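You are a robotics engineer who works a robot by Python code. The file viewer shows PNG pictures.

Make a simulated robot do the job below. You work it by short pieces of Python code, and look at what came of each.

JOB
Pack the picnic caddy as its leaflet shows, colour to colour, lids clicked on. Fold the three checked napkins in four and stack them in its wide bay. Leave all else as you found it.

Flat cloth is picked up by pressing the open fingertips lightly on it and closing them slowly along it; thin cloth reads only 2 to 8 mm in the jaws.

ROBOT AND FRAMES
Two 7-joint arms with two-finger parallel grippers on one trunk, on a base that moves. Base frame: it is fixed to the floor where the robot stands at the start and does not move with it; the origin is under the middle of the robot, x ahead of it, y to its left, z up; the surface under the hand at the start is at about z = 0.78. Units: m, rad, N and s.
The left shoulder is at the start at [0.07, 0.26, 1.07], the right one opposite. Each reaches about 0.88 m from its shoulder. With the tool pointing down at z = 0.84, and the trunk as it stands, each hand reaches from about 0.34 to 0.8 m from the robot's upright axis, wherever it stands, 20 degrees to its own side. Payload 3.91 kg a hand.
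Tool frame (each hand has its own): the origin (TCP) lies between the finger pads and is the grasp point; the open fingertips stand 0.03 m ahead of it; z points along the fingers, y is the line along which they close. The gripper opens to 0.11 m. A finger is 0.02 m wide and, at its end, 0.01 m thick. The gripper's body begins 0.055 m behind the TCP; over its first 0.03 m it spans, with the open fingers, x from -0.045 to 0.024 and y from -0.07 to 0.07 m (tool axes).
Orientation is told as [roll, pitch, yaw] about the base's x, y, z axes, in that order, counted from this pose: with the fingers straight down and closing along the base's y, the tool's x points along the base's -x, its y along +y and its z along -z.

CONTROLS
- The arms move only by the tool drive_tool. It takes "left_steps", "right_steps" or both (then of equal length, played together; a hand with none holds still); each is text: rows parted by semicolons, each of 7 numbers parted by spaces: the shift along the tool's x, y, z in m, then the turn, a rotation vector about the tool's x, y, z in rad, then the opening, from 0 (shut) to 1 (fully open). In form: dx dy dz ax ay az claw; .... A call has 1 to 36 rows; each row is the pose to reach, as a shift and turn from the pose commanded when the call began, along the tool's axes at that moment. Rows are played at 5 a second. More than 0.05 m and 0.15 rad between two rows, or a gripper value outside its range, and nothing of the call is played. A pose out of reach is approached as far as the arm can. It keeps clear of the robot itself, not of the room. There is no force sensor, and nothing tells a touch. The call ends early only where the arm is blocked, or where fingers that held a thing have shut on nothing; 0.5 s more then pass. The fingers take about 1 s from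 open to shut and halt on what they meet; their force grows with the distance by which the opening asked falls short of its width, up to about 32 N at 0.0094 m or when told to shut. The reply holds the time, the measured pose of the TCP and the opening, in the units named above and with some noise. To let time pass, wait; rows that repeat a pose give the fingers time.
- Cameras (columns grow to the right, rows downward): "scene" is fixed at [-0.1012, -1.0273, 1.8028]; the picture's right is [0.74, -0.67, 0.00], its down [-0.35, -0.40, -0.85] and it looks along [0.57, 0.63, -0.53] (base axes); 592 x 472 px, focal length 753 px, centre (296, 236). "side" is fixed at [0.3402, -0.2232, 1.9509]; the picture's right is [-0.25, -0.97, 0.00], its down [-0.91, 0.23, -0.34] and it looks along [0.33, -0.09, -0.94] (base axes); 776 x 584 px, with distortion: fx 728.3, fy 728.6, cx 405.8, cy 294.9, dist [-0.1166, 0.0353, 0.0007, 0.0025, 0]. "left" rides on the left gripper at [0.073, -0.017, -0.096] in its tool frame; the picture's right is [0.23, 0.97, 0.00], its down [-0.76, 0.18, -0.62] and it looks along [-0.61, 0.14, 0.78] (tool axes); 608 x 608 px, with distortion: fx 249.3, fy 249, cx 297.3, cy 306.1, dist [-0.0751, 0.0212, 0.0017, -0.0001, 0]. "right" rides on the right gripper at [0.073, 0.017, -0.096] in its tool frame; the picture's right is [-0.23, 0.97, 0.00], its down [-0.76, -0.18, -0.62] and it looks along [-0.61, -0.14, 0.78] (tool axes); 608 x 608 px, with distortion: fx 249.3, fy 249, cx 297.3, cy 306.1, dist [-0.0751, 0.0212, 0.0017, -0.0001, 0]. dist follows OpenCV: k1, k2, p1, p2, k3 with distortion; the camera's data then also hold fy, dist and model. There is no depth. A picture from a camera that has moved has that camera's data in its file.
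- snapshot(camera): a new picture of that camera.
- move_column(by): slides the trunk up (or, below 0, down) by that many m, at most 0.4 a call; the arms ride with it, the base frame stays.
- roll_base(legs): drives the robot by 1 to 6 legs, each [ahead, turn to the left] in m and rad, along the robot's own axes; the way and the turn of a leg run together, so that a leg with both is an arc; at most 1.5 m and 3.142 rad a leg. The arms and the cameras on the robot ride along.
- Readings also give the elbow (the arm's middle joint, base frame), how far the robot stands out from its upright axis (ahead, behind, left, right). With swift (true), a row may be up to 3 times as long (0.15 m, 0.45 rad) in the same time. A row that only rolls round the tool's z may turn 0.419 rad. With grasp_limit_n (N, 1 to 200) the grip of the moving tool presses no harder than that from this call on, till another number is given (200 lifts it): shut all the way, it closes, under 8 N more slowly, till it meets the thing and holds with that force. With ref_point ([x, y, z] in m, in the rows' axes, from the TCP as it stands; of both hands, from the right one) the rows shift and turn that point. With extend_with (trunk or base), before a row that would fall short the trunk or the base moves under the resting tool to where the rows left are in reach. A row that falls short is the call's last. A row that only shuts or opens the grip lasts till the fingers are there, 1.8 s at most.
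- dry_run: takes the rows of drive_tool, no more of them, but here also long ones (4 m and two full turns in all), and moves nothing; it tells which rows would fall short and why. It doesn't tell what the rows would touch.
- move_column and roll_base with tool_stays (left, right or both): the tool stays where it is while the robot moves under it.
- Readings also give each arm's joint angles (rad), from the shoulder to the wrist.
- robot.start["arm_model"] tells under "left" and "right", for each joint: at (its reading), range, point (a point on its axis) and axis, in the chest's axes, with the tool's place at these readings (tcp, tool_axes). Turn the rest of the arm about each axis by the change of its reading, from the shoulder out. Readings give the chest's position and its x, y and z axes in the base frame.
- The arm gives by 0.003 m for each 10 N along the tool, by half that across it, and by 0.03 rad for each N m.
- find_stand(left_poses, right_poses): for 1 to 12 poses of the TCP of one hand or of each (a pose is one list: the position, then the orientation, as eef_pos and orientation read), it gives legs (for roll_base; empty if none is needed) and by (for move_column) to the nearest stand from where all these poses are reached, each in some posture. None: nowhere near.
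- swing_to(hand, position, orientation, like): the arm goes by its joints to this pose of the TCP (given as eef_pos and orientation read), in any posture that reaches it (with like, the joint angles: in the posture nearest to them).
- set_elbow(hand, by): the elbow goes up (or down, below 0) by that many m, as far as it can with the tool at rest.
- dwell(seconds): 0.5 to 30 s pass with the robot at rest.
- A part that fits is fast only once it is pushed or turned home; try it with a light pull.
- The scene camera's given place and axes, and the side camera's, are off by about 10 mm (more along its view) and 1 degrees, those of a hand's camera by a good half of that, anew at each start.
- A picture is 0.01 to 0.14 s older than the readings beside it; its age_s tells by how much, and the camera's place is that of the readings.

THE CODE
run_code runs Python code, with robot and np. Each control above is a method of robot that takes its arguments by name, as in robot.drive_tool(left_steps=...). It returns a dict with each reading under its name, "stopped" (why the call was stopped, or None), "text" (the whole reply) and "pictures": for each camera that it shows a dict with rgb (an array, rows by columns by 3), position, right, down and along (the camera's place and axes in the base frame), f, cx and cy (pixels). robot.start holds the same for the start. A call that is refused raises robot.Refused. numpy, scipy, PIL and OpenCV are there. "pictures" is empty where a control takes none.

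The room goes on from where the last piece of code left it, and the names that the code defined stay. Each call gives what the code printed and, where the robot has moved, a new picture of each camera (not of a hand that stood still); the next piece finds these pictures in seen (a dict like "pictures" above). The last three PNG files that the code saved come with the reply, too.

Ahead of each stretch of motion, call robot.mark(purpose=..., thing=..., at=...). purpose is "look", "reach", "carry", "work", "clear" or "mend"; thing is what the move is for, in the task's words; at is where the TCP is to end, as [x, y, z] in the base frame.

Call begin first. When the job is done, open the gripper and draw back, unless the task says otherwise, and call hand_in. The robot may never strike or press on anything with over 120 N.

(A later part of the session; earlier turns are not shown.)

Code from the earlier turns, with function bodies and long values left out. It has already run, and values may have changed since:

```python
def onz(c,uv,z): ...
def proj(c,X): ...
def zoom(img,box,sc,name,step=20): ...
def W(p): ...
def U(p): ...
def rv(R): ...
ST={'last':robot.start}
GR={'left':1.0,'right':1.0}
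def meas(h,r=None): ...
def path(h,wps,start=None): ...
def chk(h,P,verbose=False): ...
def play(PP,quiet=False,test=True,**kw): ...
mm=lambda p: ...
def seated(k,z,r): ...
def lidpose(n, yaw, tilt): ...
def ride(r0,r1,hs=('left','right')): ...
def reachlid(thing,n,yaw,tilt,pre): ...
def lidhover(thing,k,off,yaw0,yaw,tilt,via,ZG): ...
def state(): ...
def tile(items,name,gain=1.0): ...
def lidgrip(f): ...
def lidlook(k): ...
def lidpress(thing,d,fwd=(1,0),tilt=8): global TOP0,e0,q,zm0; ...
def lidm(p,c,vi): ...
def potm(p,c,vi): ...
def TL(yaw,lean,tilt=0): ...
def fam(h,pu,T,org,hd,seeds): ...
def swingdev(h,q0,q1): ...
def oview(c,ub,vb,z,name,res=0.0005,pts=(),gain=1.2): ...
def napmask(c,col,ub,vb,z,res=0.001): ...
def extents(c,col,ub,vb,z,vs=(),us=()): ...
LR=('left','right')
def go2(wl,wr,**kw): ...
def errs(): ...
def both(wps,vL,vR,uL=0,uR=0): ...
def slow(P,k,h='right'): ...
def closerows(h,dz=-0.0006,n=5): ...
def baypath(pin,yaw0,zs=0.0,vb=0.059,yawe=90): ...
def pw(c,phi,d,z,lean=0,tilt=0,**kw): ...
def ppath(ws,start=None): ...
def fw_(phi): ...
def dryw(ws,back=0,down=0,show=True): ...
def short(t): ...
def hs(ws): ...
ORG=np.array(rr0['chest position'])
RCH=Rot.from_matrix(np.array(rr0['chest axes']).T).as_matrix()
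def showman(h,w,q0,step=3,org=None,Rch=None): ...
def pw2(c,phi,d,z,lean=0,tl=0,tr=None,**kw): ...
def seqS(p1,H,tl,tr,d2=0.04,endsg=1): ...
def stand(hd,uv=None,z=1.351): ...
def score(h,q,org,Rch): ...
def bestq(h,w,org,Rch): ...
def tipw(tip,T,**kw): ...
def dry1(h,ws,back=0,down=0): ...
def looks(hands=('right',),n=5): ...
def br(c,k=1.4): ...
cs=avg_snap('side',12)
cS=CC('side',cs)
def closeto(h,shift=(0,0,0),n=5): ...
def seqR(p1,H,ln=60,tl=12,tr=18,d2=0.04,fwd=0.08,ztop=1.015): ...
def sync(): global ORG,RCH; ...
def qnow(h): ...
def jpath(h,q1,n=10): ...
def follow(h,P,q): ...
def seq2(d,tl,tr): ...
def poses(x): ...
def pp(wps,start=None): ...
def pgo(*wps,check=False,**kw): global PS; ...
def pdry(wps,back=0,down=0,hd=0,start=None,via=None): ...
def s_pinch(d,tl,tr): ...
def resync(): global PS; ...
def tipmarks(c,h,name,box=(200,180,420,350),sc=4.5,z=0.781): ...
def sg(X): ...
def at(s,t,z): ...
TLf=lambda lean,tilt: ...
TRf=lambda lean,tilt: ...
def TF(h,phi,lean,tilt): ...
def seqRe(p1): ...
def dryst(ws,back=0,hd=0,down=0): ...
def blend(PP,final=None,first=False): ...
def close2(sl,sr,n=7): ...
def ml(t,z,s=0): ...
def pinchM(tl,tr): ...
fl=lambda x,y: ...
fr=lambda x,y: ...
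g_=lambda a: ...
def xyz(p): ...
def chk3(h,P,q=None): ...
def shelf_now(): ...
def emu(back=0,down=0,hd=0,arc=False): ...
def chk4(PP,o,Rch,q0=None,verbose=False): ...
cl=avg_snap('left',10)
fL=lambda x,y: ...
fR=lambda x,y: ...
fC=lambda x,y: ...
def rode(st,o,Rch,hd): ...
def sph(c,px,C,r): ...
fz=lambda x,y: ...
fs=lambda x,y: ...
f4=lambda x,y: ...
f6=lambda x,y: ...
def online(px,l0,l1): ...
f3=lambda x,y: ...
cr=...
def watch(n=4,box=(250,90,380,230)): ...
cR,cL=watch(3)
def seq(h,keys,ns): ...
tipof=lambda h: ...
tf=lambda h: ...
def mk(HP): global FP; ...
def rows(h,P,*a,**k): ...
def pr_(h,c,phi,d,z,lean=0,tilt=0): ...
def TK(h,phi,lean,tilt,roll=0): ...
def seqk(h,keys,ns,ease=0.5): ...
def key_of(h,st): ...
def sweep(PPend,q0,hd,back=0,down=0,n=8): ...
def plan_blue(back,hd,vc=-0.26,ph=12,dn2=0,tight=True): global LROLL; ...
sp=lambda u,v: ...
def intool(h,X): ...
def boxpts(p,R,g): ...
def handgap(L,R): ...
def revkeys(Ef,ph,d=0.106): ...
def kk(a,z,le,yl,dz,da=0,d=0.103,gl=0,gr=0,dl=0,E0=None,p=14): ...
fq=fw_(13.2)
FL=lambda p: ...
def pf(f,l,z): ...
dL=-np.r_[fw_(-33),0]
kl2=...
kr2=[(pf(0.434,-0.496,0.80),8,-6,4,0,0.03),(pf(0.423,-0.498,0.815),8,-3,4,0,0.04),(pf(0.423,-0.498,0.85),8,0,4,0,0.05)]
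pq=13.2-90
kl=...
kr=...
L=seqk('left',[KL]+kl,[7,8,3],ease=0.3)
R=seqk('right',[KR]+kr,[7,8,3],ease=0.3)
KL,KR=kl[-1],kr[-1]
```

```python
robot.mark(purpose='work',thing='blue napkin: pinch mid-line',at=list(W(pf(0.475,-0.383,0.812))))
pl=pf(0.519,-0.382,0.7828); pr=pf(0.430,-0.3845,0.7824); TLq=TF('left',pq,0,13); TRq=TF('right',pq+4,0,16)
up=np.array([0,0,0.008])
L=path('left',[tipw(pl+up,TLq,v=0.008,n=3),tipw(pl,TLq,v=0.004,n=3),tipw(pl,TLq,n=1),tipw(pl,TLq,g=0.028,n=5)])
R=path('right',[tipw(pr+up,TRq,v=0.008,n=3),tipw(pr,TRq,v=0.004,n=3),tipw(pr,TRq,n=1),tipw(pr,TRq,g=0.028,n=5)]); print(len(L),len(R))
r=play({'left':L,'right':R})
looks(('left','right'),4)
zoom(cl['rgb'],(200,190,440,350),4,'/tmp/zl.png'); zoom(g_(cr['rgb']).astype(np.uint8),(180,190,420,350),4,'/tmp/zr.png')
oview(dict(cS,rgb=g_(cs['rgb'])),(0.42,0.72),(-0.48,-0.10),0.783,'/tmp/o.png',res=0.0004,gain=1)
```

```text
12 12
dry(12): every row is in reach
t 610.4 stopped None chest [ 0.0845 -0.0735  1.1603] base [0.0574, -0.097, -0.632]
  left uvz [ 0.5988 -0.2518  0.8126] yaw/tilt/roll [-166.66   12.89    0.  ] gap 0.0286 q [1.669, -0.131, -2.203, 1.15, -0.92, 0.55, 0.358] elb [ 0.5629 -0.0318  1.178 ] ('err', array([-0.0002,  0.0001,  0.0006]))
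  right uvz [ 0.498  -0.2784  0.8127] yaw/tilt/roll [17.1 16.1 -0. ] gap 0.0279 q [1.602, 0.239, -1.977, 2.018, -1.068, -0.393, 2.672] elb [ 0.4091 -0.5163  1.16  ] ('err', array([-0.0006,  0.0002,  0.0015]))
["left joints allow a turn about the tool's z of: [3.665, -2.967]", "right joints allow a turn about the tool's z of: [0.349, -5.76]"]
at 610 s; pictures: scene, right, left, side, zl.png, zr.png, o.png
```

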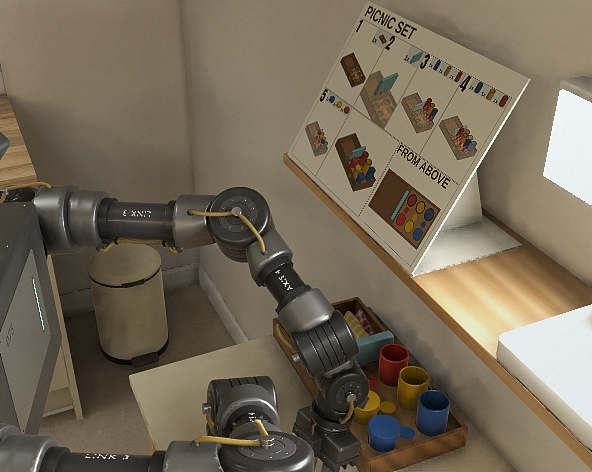

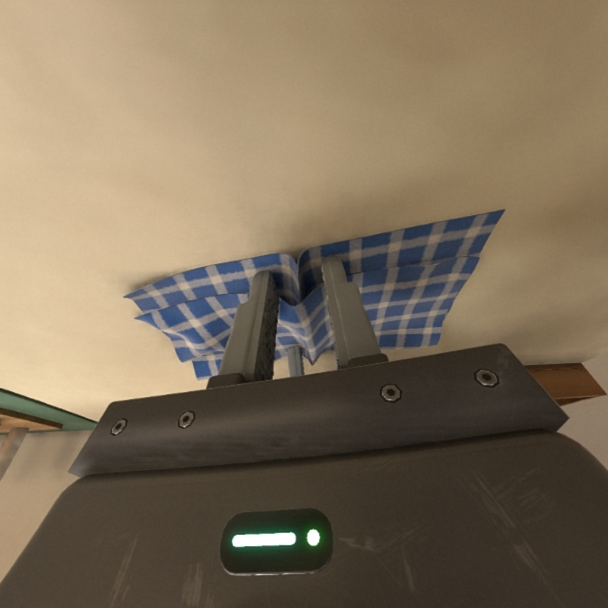

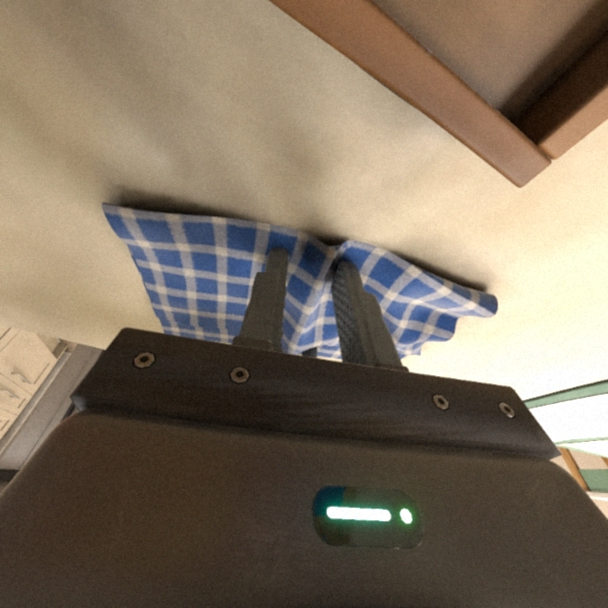

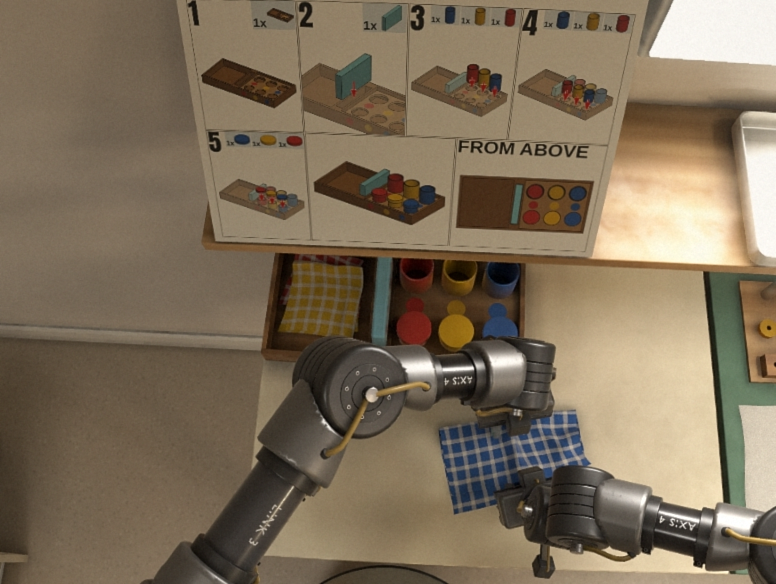

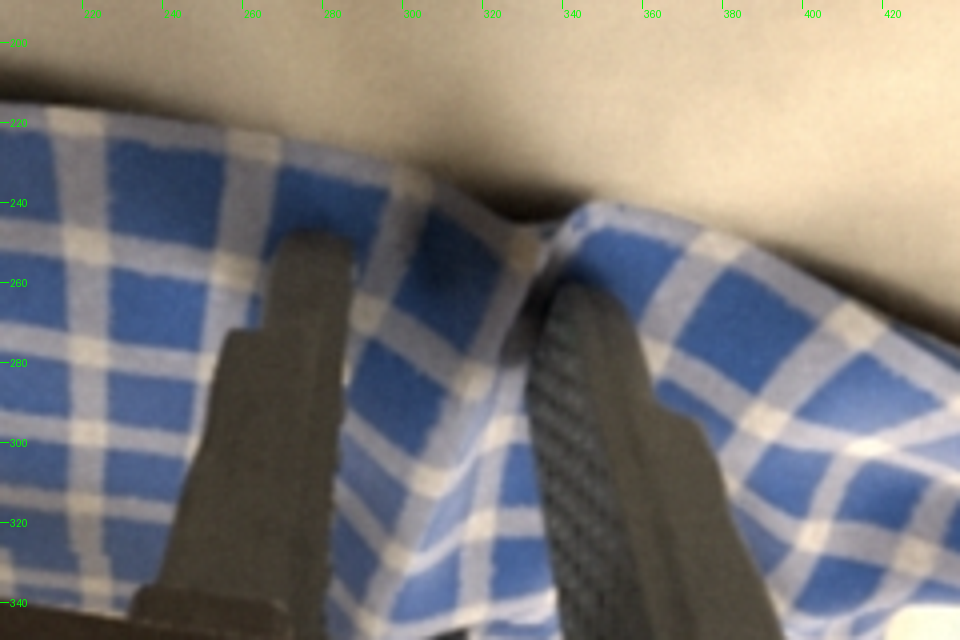

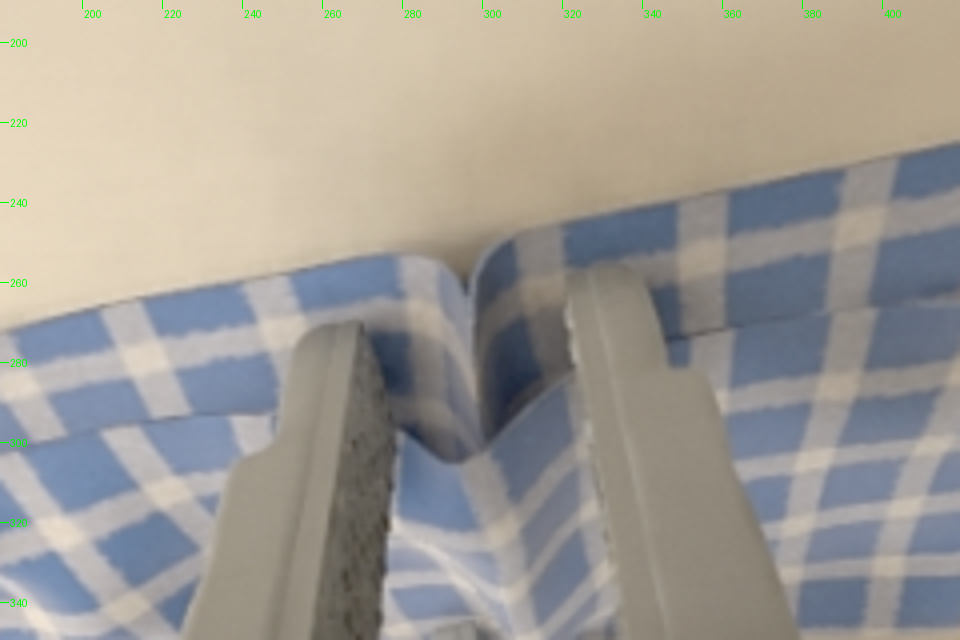

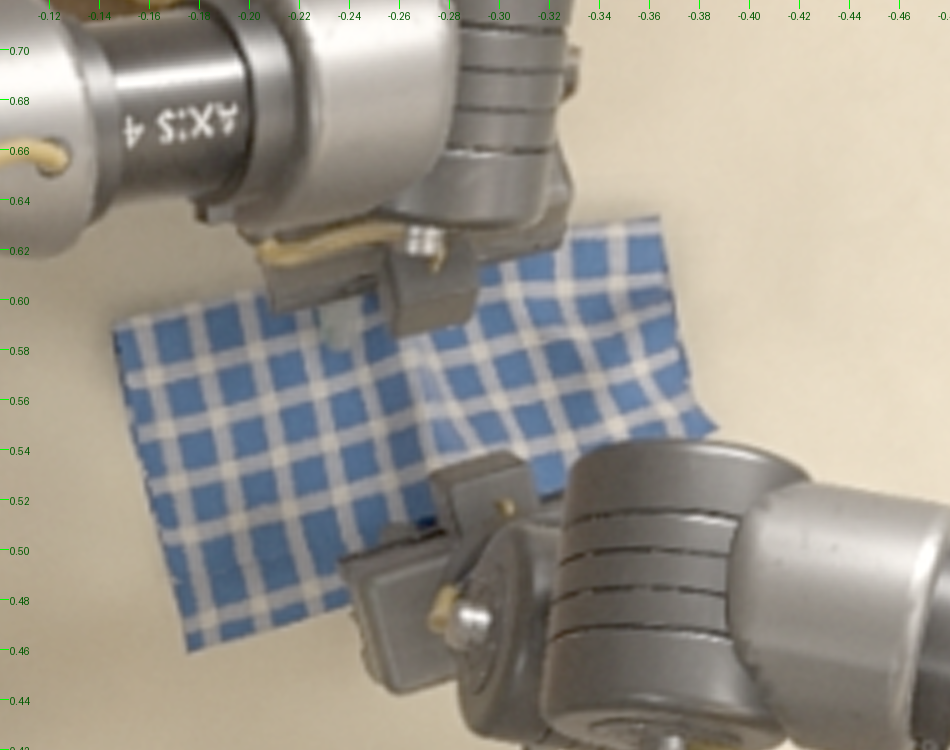

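```python
for p in [(210,296),(243,293),(357,272),(392,266)]: print('up',p,FL(U(onz(cR,p,0.783))).round(4))
for p in [(210,265),(247,258),(355,239),(397,229)]: print('low',p,FL(U(onz(cR,p,0.781))).round(4))
for z in (0.79,0.795,0.80,0.805): print('apex up',z,FL(U(onz(cR,(294,305),z))).round(4),'low apex',FL(U(onz(cR,(298,275),z))).round(4))
for p in [(218,217),(263,222),(303,231),(346,240),(380,247),(415,265)]: print('crease',p,FL(U(onz(cL,p,0.785))).round(4))
for nm,c,p,z in (('BL',cR,(505,209),0.781),('upL',cR,(480,258),0.783),('BR',cR,(123,296),0.785),('upR',cR,(134,318),0.79),('Kl',cL,(103,204),0.786),('Kr',cL,(497,303),0.786)): print(nm,FL(U(onz(c,p,z))).round(4))
zoom(g_(cr['rgb']).astype(np.uint8),(240,235,360,375),7,'/tmp/zr.png',step=10)
zoom(g_(cs['rgb']).astype(np.uint8),(430,395,600,520),6,'/tmp/zs.png',step=10)
```

```text
up (210, 296) [ 0.4342 -0.441   0.783 ]
up (243, 293) [ 0.4364 -0.4203  0.783 ]
up (357, 272) [ 0.4335 -0.35    0.783 ]
up (392, 266) [ 0.4328 -0.3294  0.783 ]
low (210, 265) [ 0.4111 -0.4308  0.781 ]
low (247, 258) [ 0.4108 -0.4095  0.781 ]
low (355, 239) [ 0.41   -0.3514  0.781 ]
low (397, 229) [ 0.4077 -0.3299  0.781 ]
apex up 0.79 [ 0.4472 -0.3904  0.79  ] low apex [ 0.4207 -0.3838  0.79  ]
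apex up 0.795 [ 0.4404 -0.3896  0.795 ] low apex [ 0.4154 -0.3834  0.795 ]
apex up 0.8 [ 0.4337 -0.3888  0.8   ] low apex [ 0.4101 -0.3829  0.8   ]
apex up 0.805 [ 0.4269 -0.388   0.805 ] low apex [ 0.4047 -0.3825  0.805 ]
crease (218, 217) [ 0.5403 -0.328   0.785 ]
crease (263, 222) [ 0.5428 -0.35    0.785 ]
crease (303, 231) [ 0.5426 -0.3702  0.785 ]
crease (346, 240) [ 0.543  -0.3926  0.785 ]
crease (380, 247) [ 0.5435 -0.4111  0.785 ]
crease (415, 265) [ 0.5375 -0.4353  0.785 ]
BL [ 0.4051 -0.2756  0.781 ]
upL [ 0.4372 -0.2757  0.783 ]
BR [ 0.4192 -0.4898  0.785 ]
upR [ 0.4354 -0.4926  0.79  ]
Kl [ 0.5356 -0.2716  0.786 ]
Kr [ 0.5244 -0.5031  0.786 ]
at 610 s; pictures: zr.png, zs.png
```

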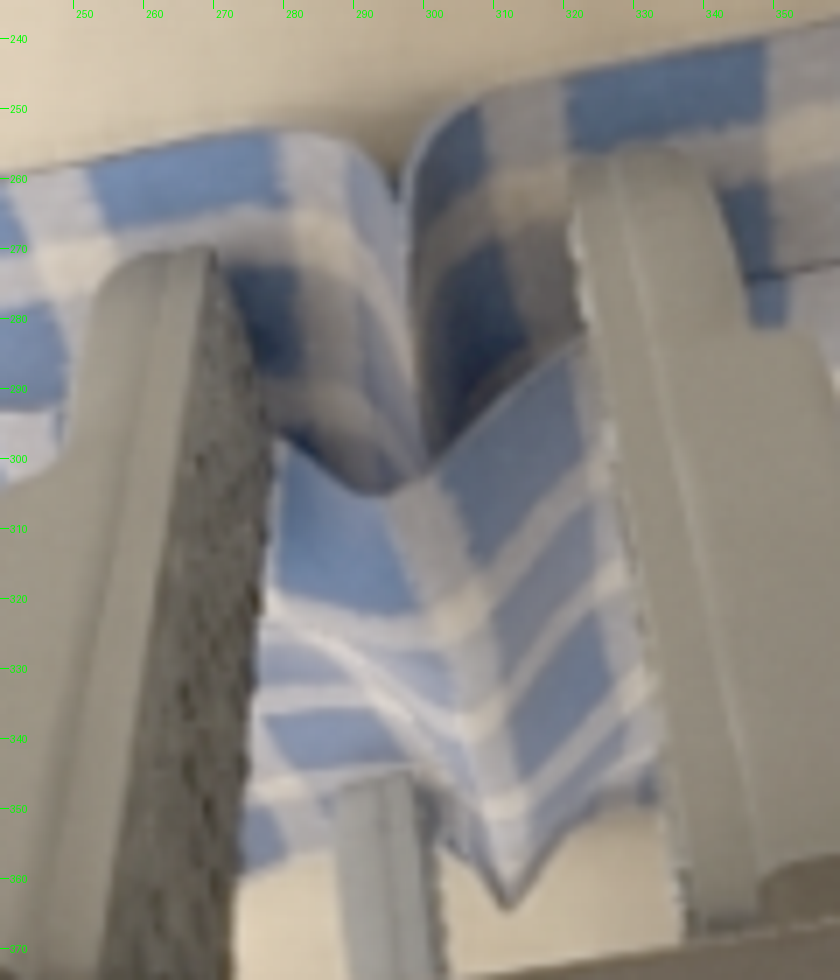

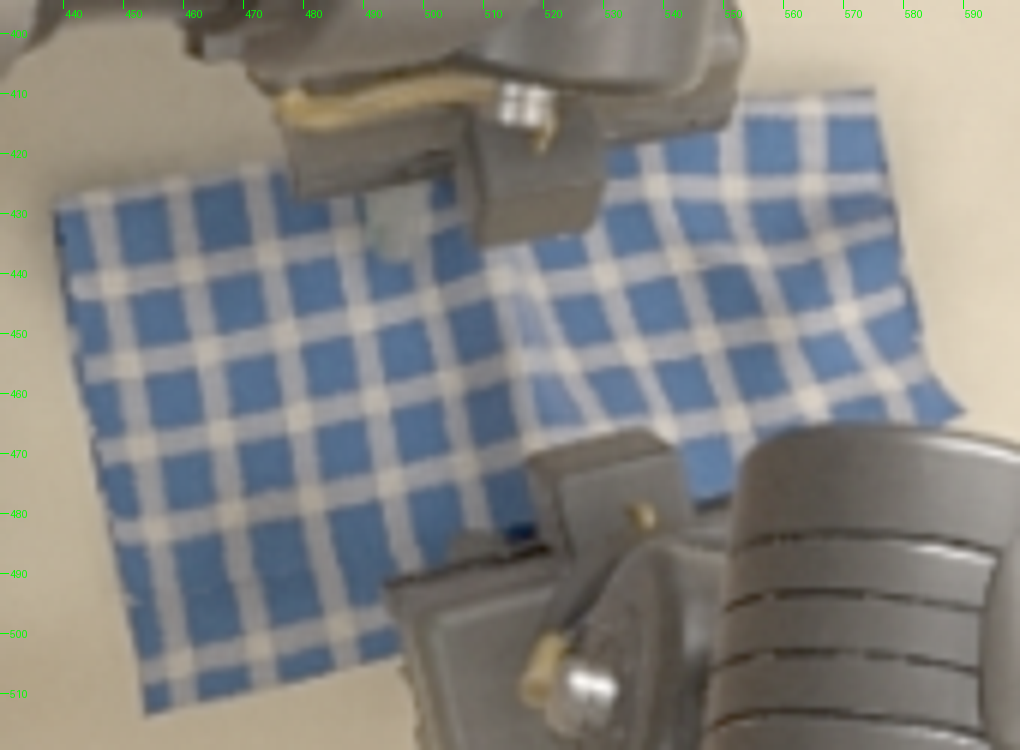

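```python
pr2=pf(0.4405,-0.3848,0.7822); TRq2=TF('right',pq+3,0,13); pl2=pl+[0,0,-0.0006]
R=path('right',[tipw(pr+[0,0,0.0065]+np.r_[fq*0.001,0],TRq,v=0.004,n=2),tipw(pr2+[0,0,0.0065],TRq2,v=0.006,n=2),tipw(pr2,TRq2,v=0.004,n=3)])
L=path('left',[tipw(pl2,TLq,n=len(R))])
r=play({'left':L,'right':R},test=False)
looks(('left','right'),4)
zoom(cl['rgb'],(200,190,440,350),4,'/tmp/zl.png'); zoom(g_(cr['rgb']).astype(np.uint8),(180,190,420,350),4,'/tmp/zr.png')
```

```text
t 612.0 stopped None chest [ 0.0847 -0.0735  1.1603] base [0.0574, -0.097, -0.632]
  left uvz [ 0.599  -0.2518  0.8127] yaw/tilt/roll [-166.66   12.89    0.  ] gap 0.0286 q [1.669, -0.131, -2.203, 1.15, -0.92, 0.55, 0.358] elb [ 0.5629 -0.0318  1.178 ] ('err', array([-0.0001,  0.    ,  0.0013]))
  right uvz [ 0.5099 -0.2754  0.8126] yaw/tilt/roll [16.3  13.18  0.17] gap 0.0279 q [1.606, 0.209, -1.963, 1.937, -1.086, -0.307, 2.651] elb [ 0.4141 -0.5061  1.162 ] ('err', array([-0.0003,  0.0005,  0.0012]))
["left joints allow a turn about the tool's z of: [3.665, -2.967]", "right joints allow a turn about the tool's z of: [0.349, -5.76]"]
at 612 s; pictures: scene, right, side, zl.png, zr.png
```

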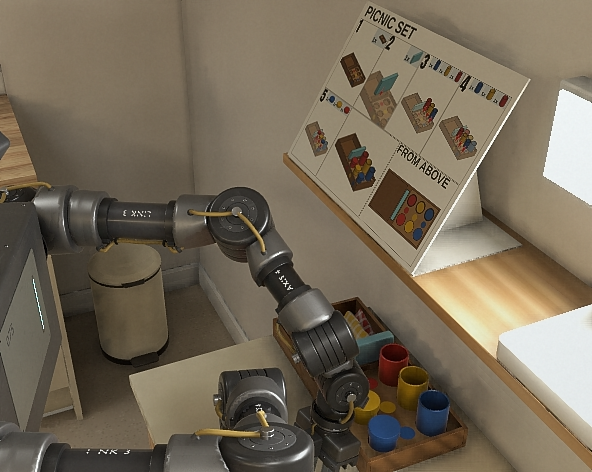

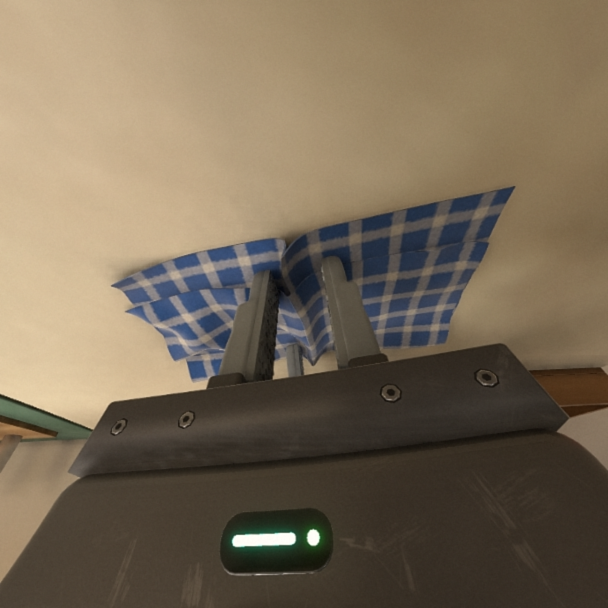

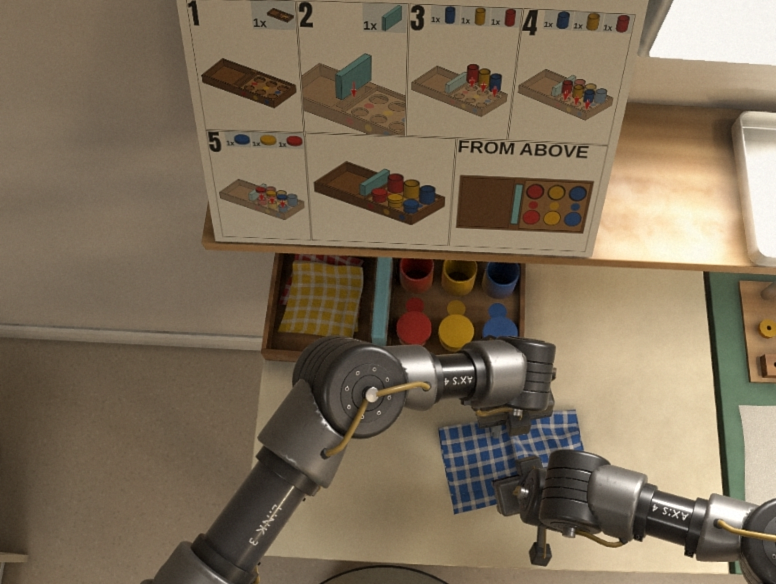

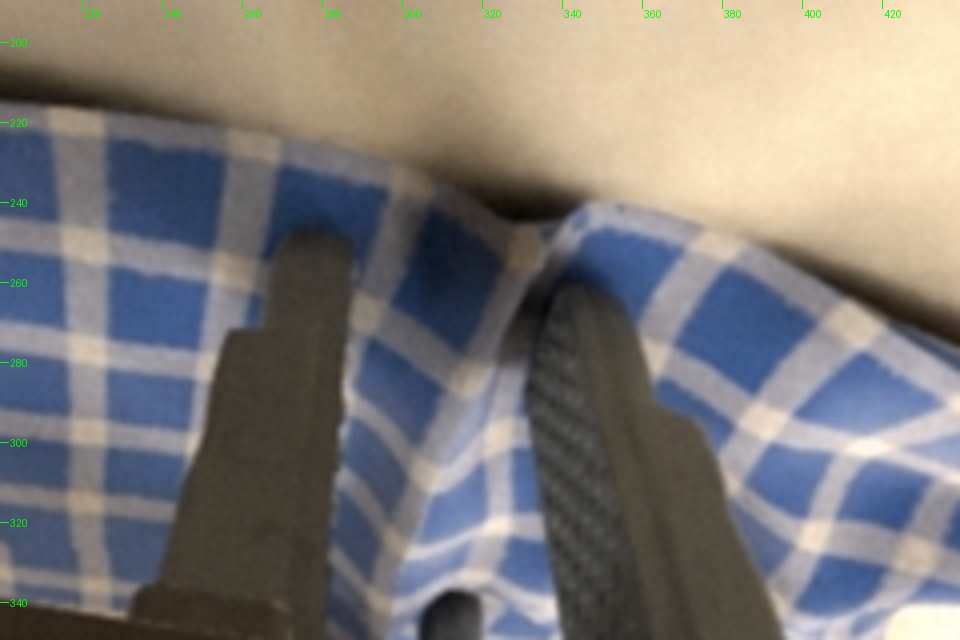

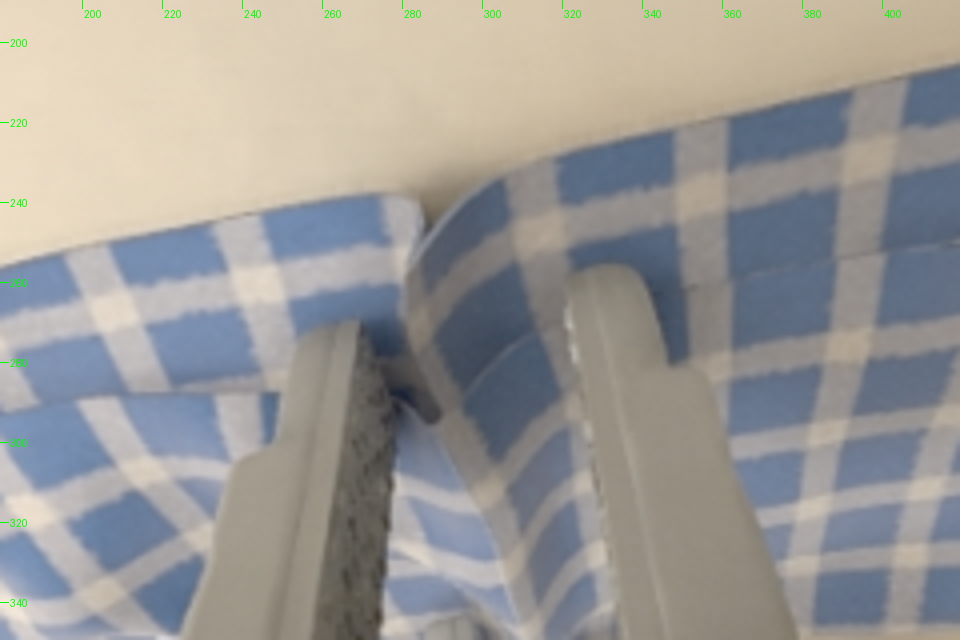

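```python
L=closeto('left',(0,0,0),6); R=closeto('right',(0,0,0),6)
r=play({'left':L,'right':R},test=False)
r=go2([tipw(pl2+[0,0,0.003],TLq,g=0,n=2),tipw(pl2+[0,0,0.003],TLq,n=2)],[tipw(pr2+[0,0,0.003],TRq2,g=0,n=2),tipw(pr2+[0,0,0.003],TRq2,n=2)],test=False)
looks(('left','right'),4)
zoom(cl['rgb'],(200,190,440,350),4,'/tmp/zl.png'); zoom(g_(cr['rgb']).astype(np.uint8),(180,190,420,350),4,'/tmp/zr.png')
oview(dict(cS,rgb=g_(cs['rgb'])),(0.42,0.72),(-0.48,-0.10),0.783,'/tmp/o.png',res=0.0004,gain=1)
```

```text
t 624.7 stopped None chest [ 0.0845 -0.0735  1.1603] base [0.0574, -0.097, -0.632]
  left uvz [ 0.5984 -0.2516  0.8127] yaw/tilt/roll [-166.77   12.72    0.  ] gap 0.0022 q [1.669, -0.131, -2.203, 1.155, -0.922, 0.545, 0.361] elb [ 0.5629 -0.0318  1.179 ] ('err', array([-0.0007,  0.0002,  0.0013]))
  right uvz [ 0.5095 -0.2755  0.8126] yaw/tilt/roll [16.3  13.29  0.11] gap 0.0024 q [1.604, 0.209, -1.963, 1.941, -1.089, -0.311, 2.655] elb [ 0.4141 -0.5061  1.161 ] ('err', array([-0.0008,  0.0004,  0.0012]))
["left joints allow a turn about the tool's z of: [3.665, -2.967]", "right joints allow a turn about the tool's z of: [0.349, -5.76]"]
t 625.6 stopped None chest [ 0.0849 -0.0736  1.1603] base [0.0574, -0.097, -0.632]
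  left uvz [ 0.5984 -0.2517  0.8147] yaw/tilt/roll [-166.66   12.72   -0.11] gap 0.0022 q [1.672, -0.129, -2.199, 1.159, -0.923, 0.546, 0.361] elb [ 0.5629 -0.0318  1.18  ] ('err', array([-0.0007,  0.0001,  0.0003]))
  right uvz [ 0.5103 -0.276   0.8146] yaw/tilt/roll [16.3  13.29  0.11] gap 0.0024 q [1.609, 0.211, -1.96, 1.941, -1.091, -0.305, 2.655] elb [ 0.4135 -0.5073  1.163 ] ('err', array([ 0.    , -0.0001,  0.0002]))
["left joints allow a turn about the tool's z of: [3.665, -2.967]", "right joints allow a turn about the tool's z of: [0.349, -5.76]"]
at 626 s; pictures: scene, right, left, side, zl.png, zr.png, o.png
```

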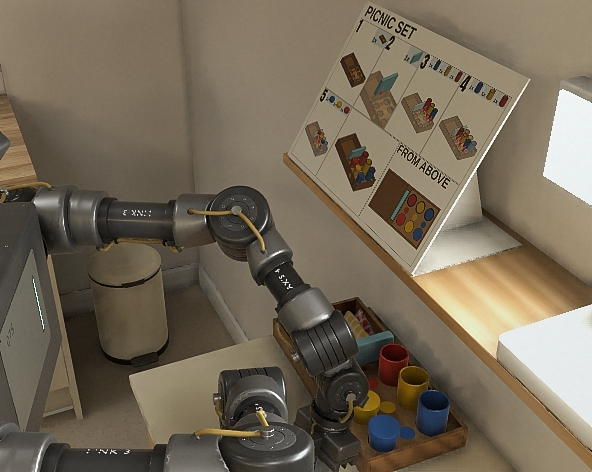

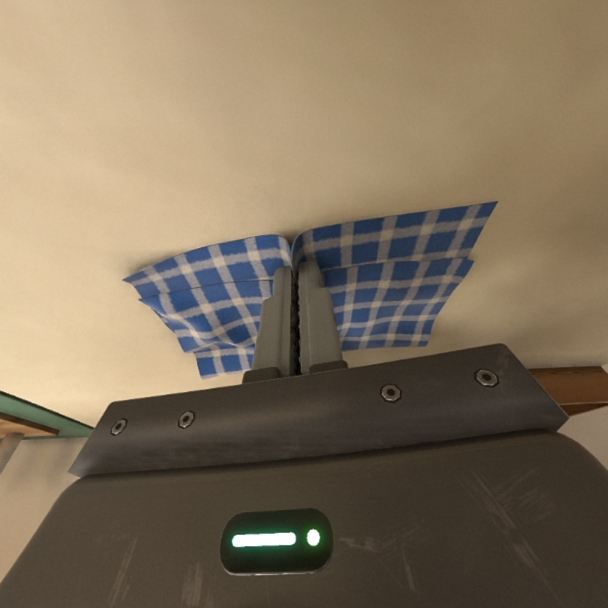

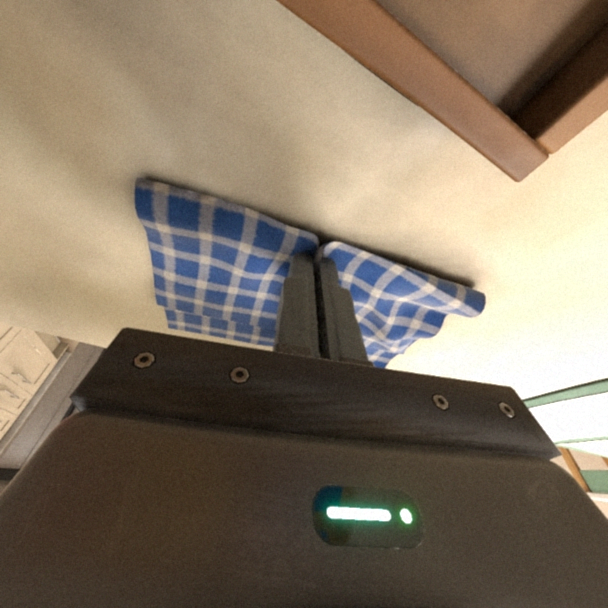

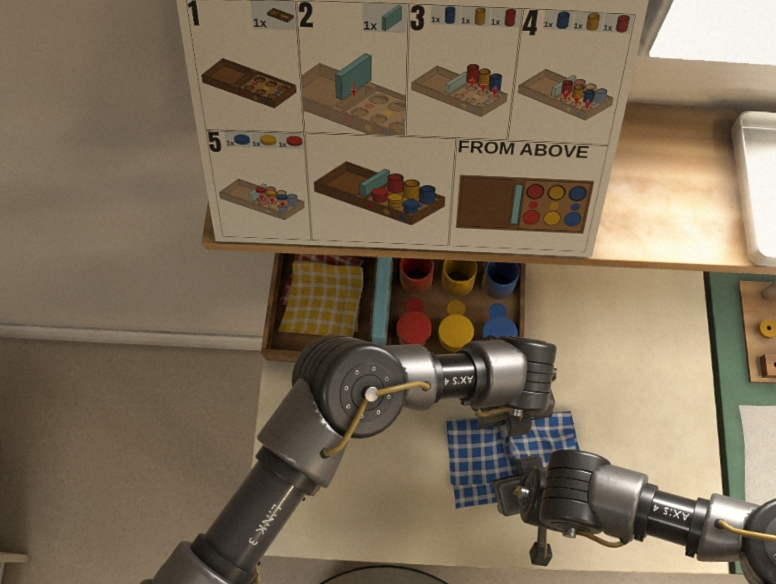

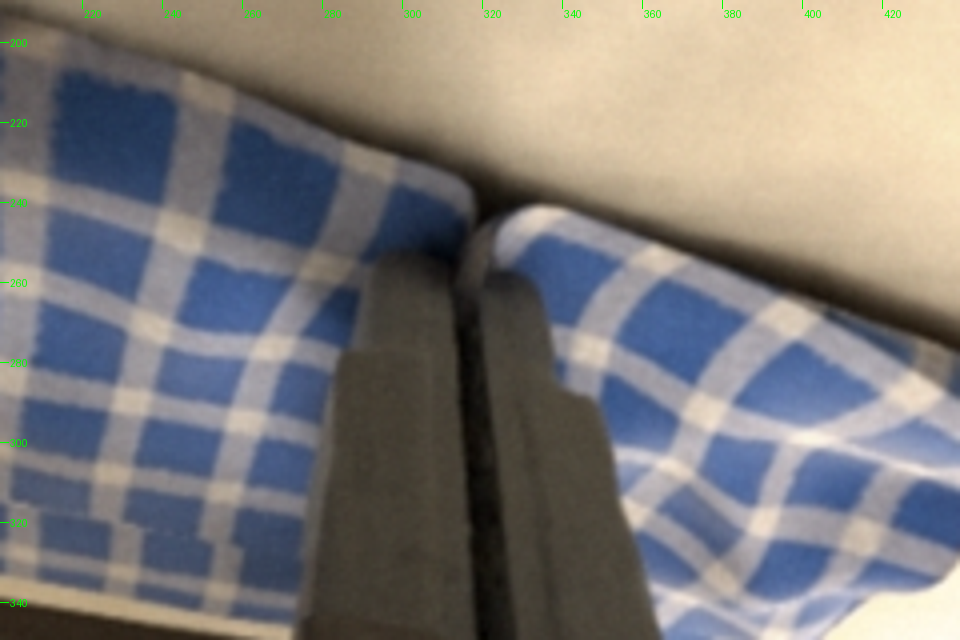

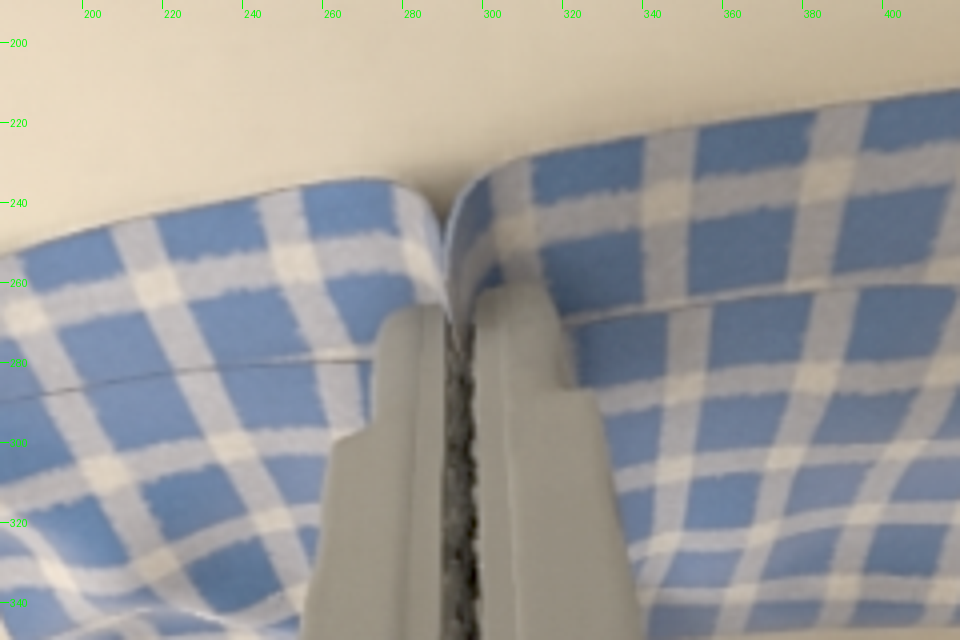

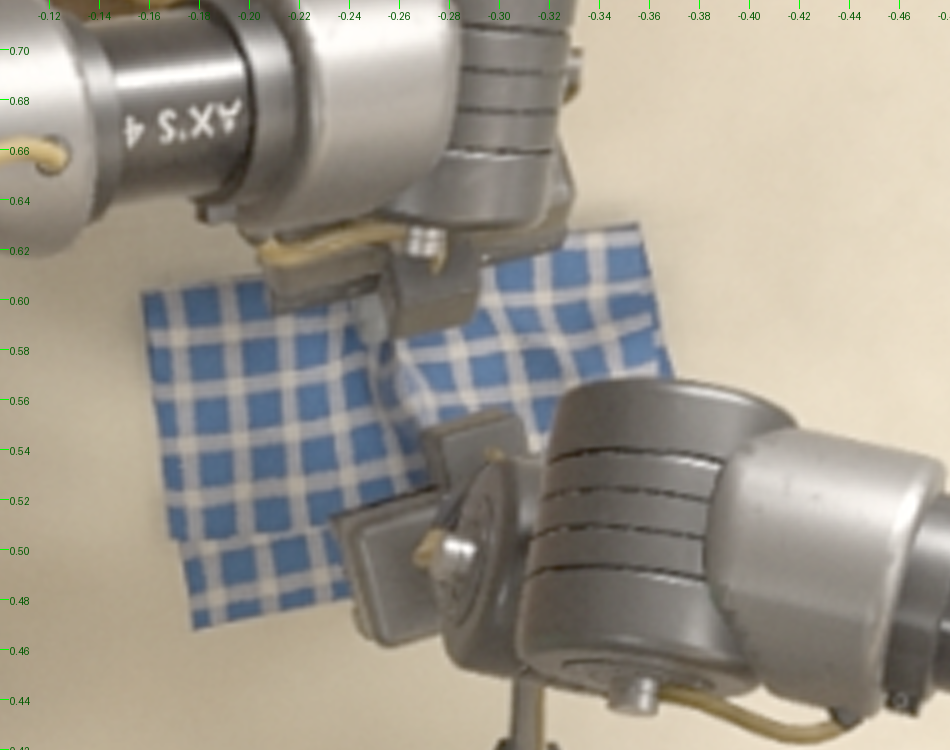

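```python
PS=dict(u=0.55,v=-0.264,phi=-75,d=0.039,z=0.785,lean=0,tl=13,tr=13,g=0); resync(); PS['g']=0
for h in LR: GR[h]=0
robot.mark(purpose='work',thing='blue napkin: second fold',at=list(W([0.55,-0.264,0.875])))
r=pgo(dict(z=0.845,d=0.0385,s=0.011),check=True)
looks(('left','right'),3)
zoom(cl['rgb'],(170,130,470,380),3,'/tmp/zl.png'); zoom(g_(cr['rgb']).astype(np.uint8),(150,130,450,380),3,'/tmp/zr.png')
```

```text
{'u': 0.5545, 'v': -0.2638, 'phi': -75.0758, 'd': 0.039, 'z': 0.7854, 'lean': -0.1116, 'tl': 12.716, 'tr': 13.2905, 'g': 0.0} res 0.0028
rows 6 bad [] margin 0.29 shelf 0.049 elbow z 1.18
rows 6 bad [] margin 0.23 shelf 0.190 elbow z 1.17
dry(6): every row is in reach
t 627.3 stopped None chest [ 0.0852 -0.0735  1.163 ] base [0.0574, -0.097, -0.632]
  left uvz [ 0.5991 -0.2517  0.8742] yaw/tilt/roll [-165.17   12.72   -0.11] gap 0.0022 q [1.773, -0.096, -2.133, 1.229, -0.986, 0.585, 0.405] elb [ 0.5645 -0.0207  1.222 ] ('err', array([ 0.0011,  0.0005, -0.0001]))
  right uvz [ 0.511  -0.2754  0.8741] yaw/tilt/roll [14.81 13.29  0.11] gap 0.0024 q [1.726, 0.218, -1.899, 2.011, -1.154, -0.201, 2.761] elb [ 0.4094 -0.5077  1.211 ] ('err', array([ 0.0004,  0.0001, -0.0001]))
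["left joints allow a turn about the tool's z of: [3.665, -2.793]", "right joints allow a turn about the tool's z of: [0.175, -5.934]"]
at 627 s; pictures: scene, right, left, side, zl.png, zr.png
```

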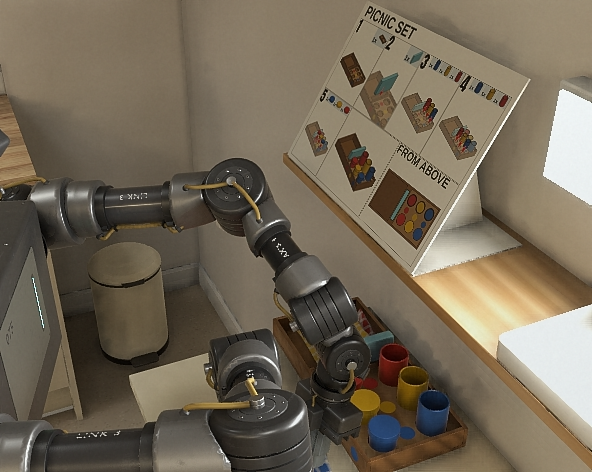

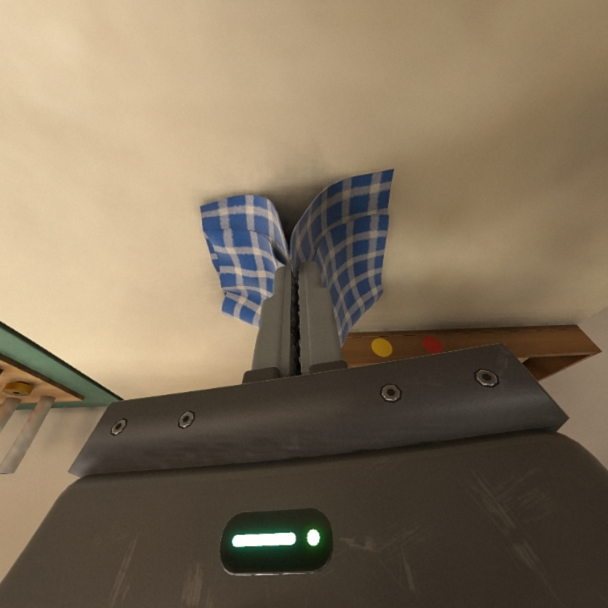

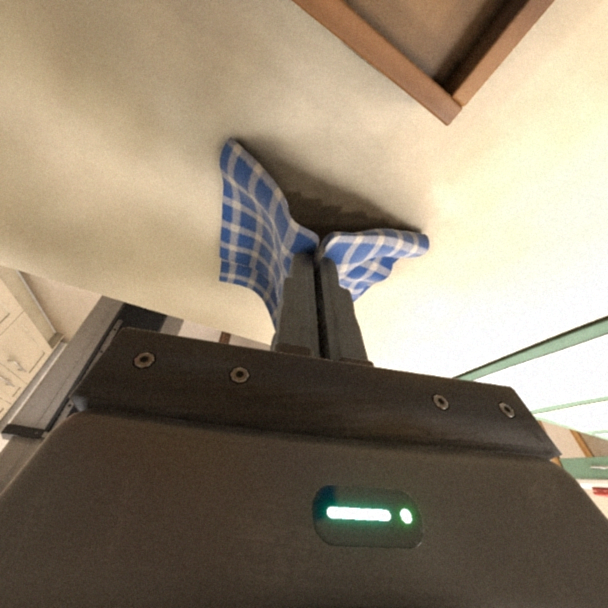

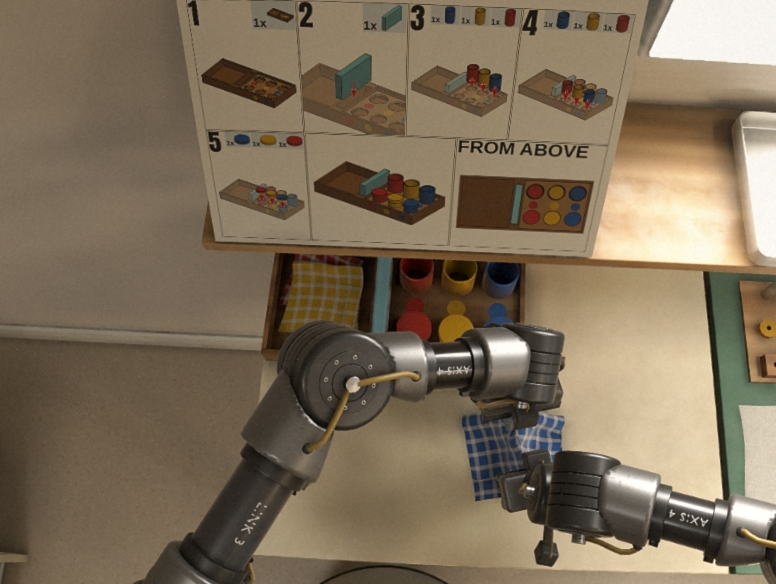

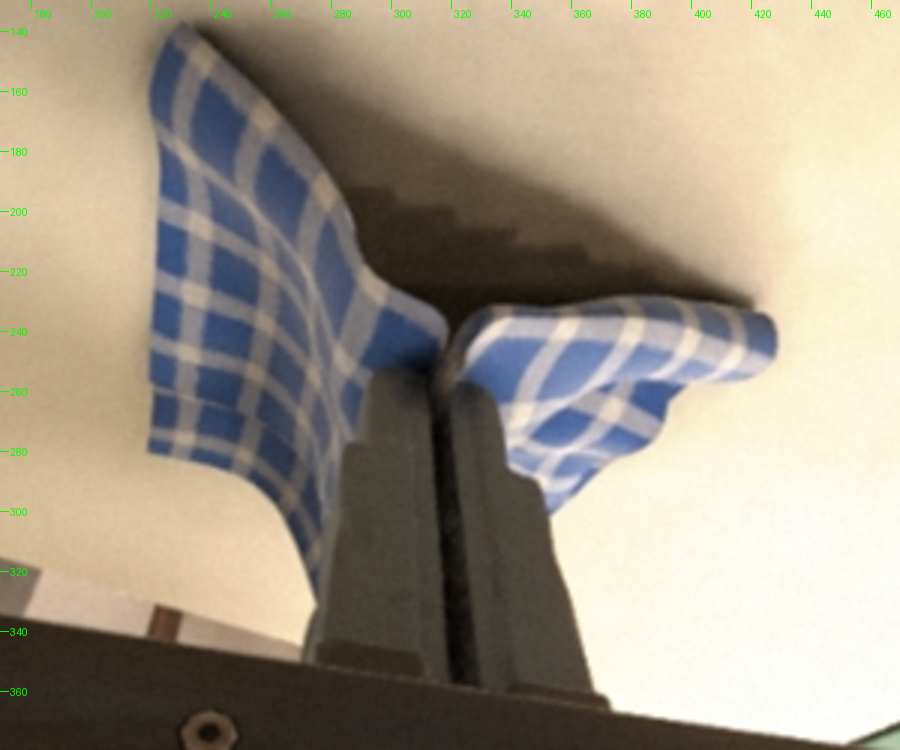

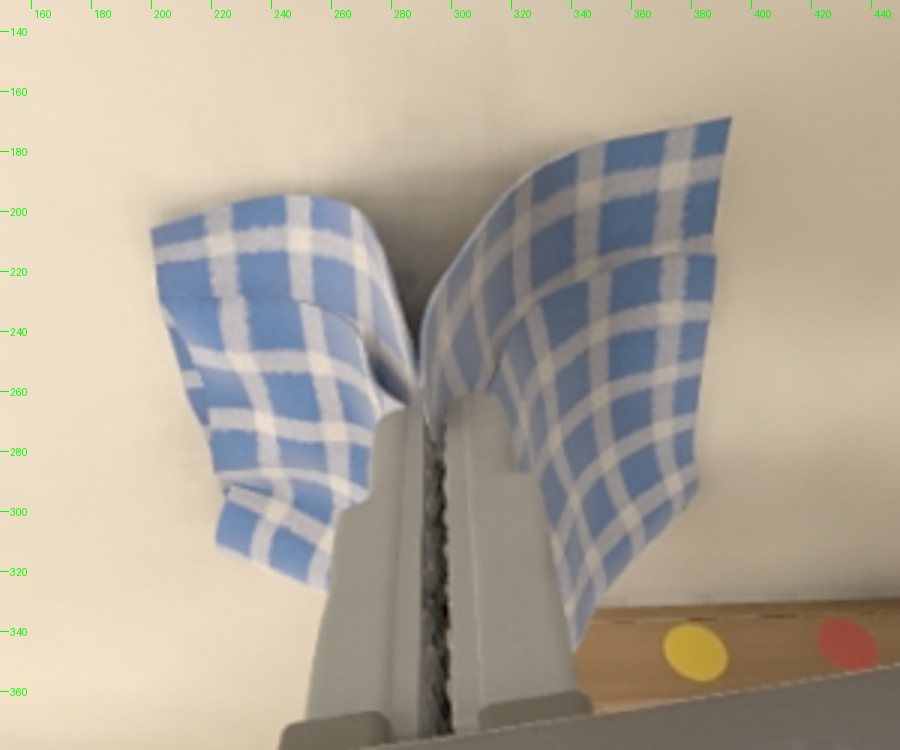

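```python
w1=[dict(c=(0.548,-0.258),z=0.89,phi=-67,tl=14,tr=10,lean=3,r=0.5,s=0.015),dict(c=(0.553,-0.196),z=0.928,phi=-28,lean=22,tl=16,tr=5,s=0.025)]
PP,st=pp(w1); q1=chk4(PP,ORG,RCH)
o,Rch=emu(back=-0.03,hd=28,arc=True); st2=rode(st,o,Rch,28); print({k:round(float(v),3) for k,v in st2.items()},U(o))
robot.mark(purpose='carry',thing='blue napkin',at=list(W([0.545,-0.19,0.955])))
r=pgo(*w1); print(shelf_now())
looks(('left','right'),3)
zoom(cl['rgb'],(170,80,470,380),3,'/tmp/zl.png'); zoom(g_(cr['rgb']).astype(np.uint8),(150,80,450,380),3,'/tmp/zr.png')
```

```text
left bad [] margin 0.33 shelf 0.041 at 7/11
right bad [] margin 0.25 shelf 0.189 at 0/11
{'u': 0.586, 'v': 0.036, 'phi': 0.0, 'd': 0.038, 'z': 0.928, 'lean': 22.0, 'tl': 16.0, 'tr': 5.0, 'g': 0.0} [ 0.1151 -0.0756  1.163 ]
dry(11): every row is in reach
t 630.1 stopped None chest [ 0.0852 -0.0735  1.1609] base [0.0574, -0.097, -0.632]
  left uvz [ 0.5665 -0.1492  0.955 ] yaw/tilt/roll [-124.19   15.01   22.92] gap 0.002 q [1.869, 0.429, -1.855, 2.178, -0.991, -0.236, 1.482] elb [0.5977 0.1706 1.258 ] ('err', array([0.001 , 0.0005, 0.0003]))
  right uvz [ 0.5247 -0.2262  0.9558] yaw/tilt/roll [ 63.8    4.41 -22.17] gap 0.0024 q [2.012, -0.045, -1.929, 2.037, -1.211, -0.124, 2.215] elb [ 0.4142 -0.4049  1.312 ] ('err', array([0.0008, 0.0008, 0.0001]))
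["left joints allow a turn about the tool's z of: [4.538, -1.396]", "right joints allow a turn about the tool's z of: [0.698, -5.236]"]
{'left': 0.044, 'right': 0.206}
at 631 s; pictures: scene, right, left, side, zl.png, zr.png
```

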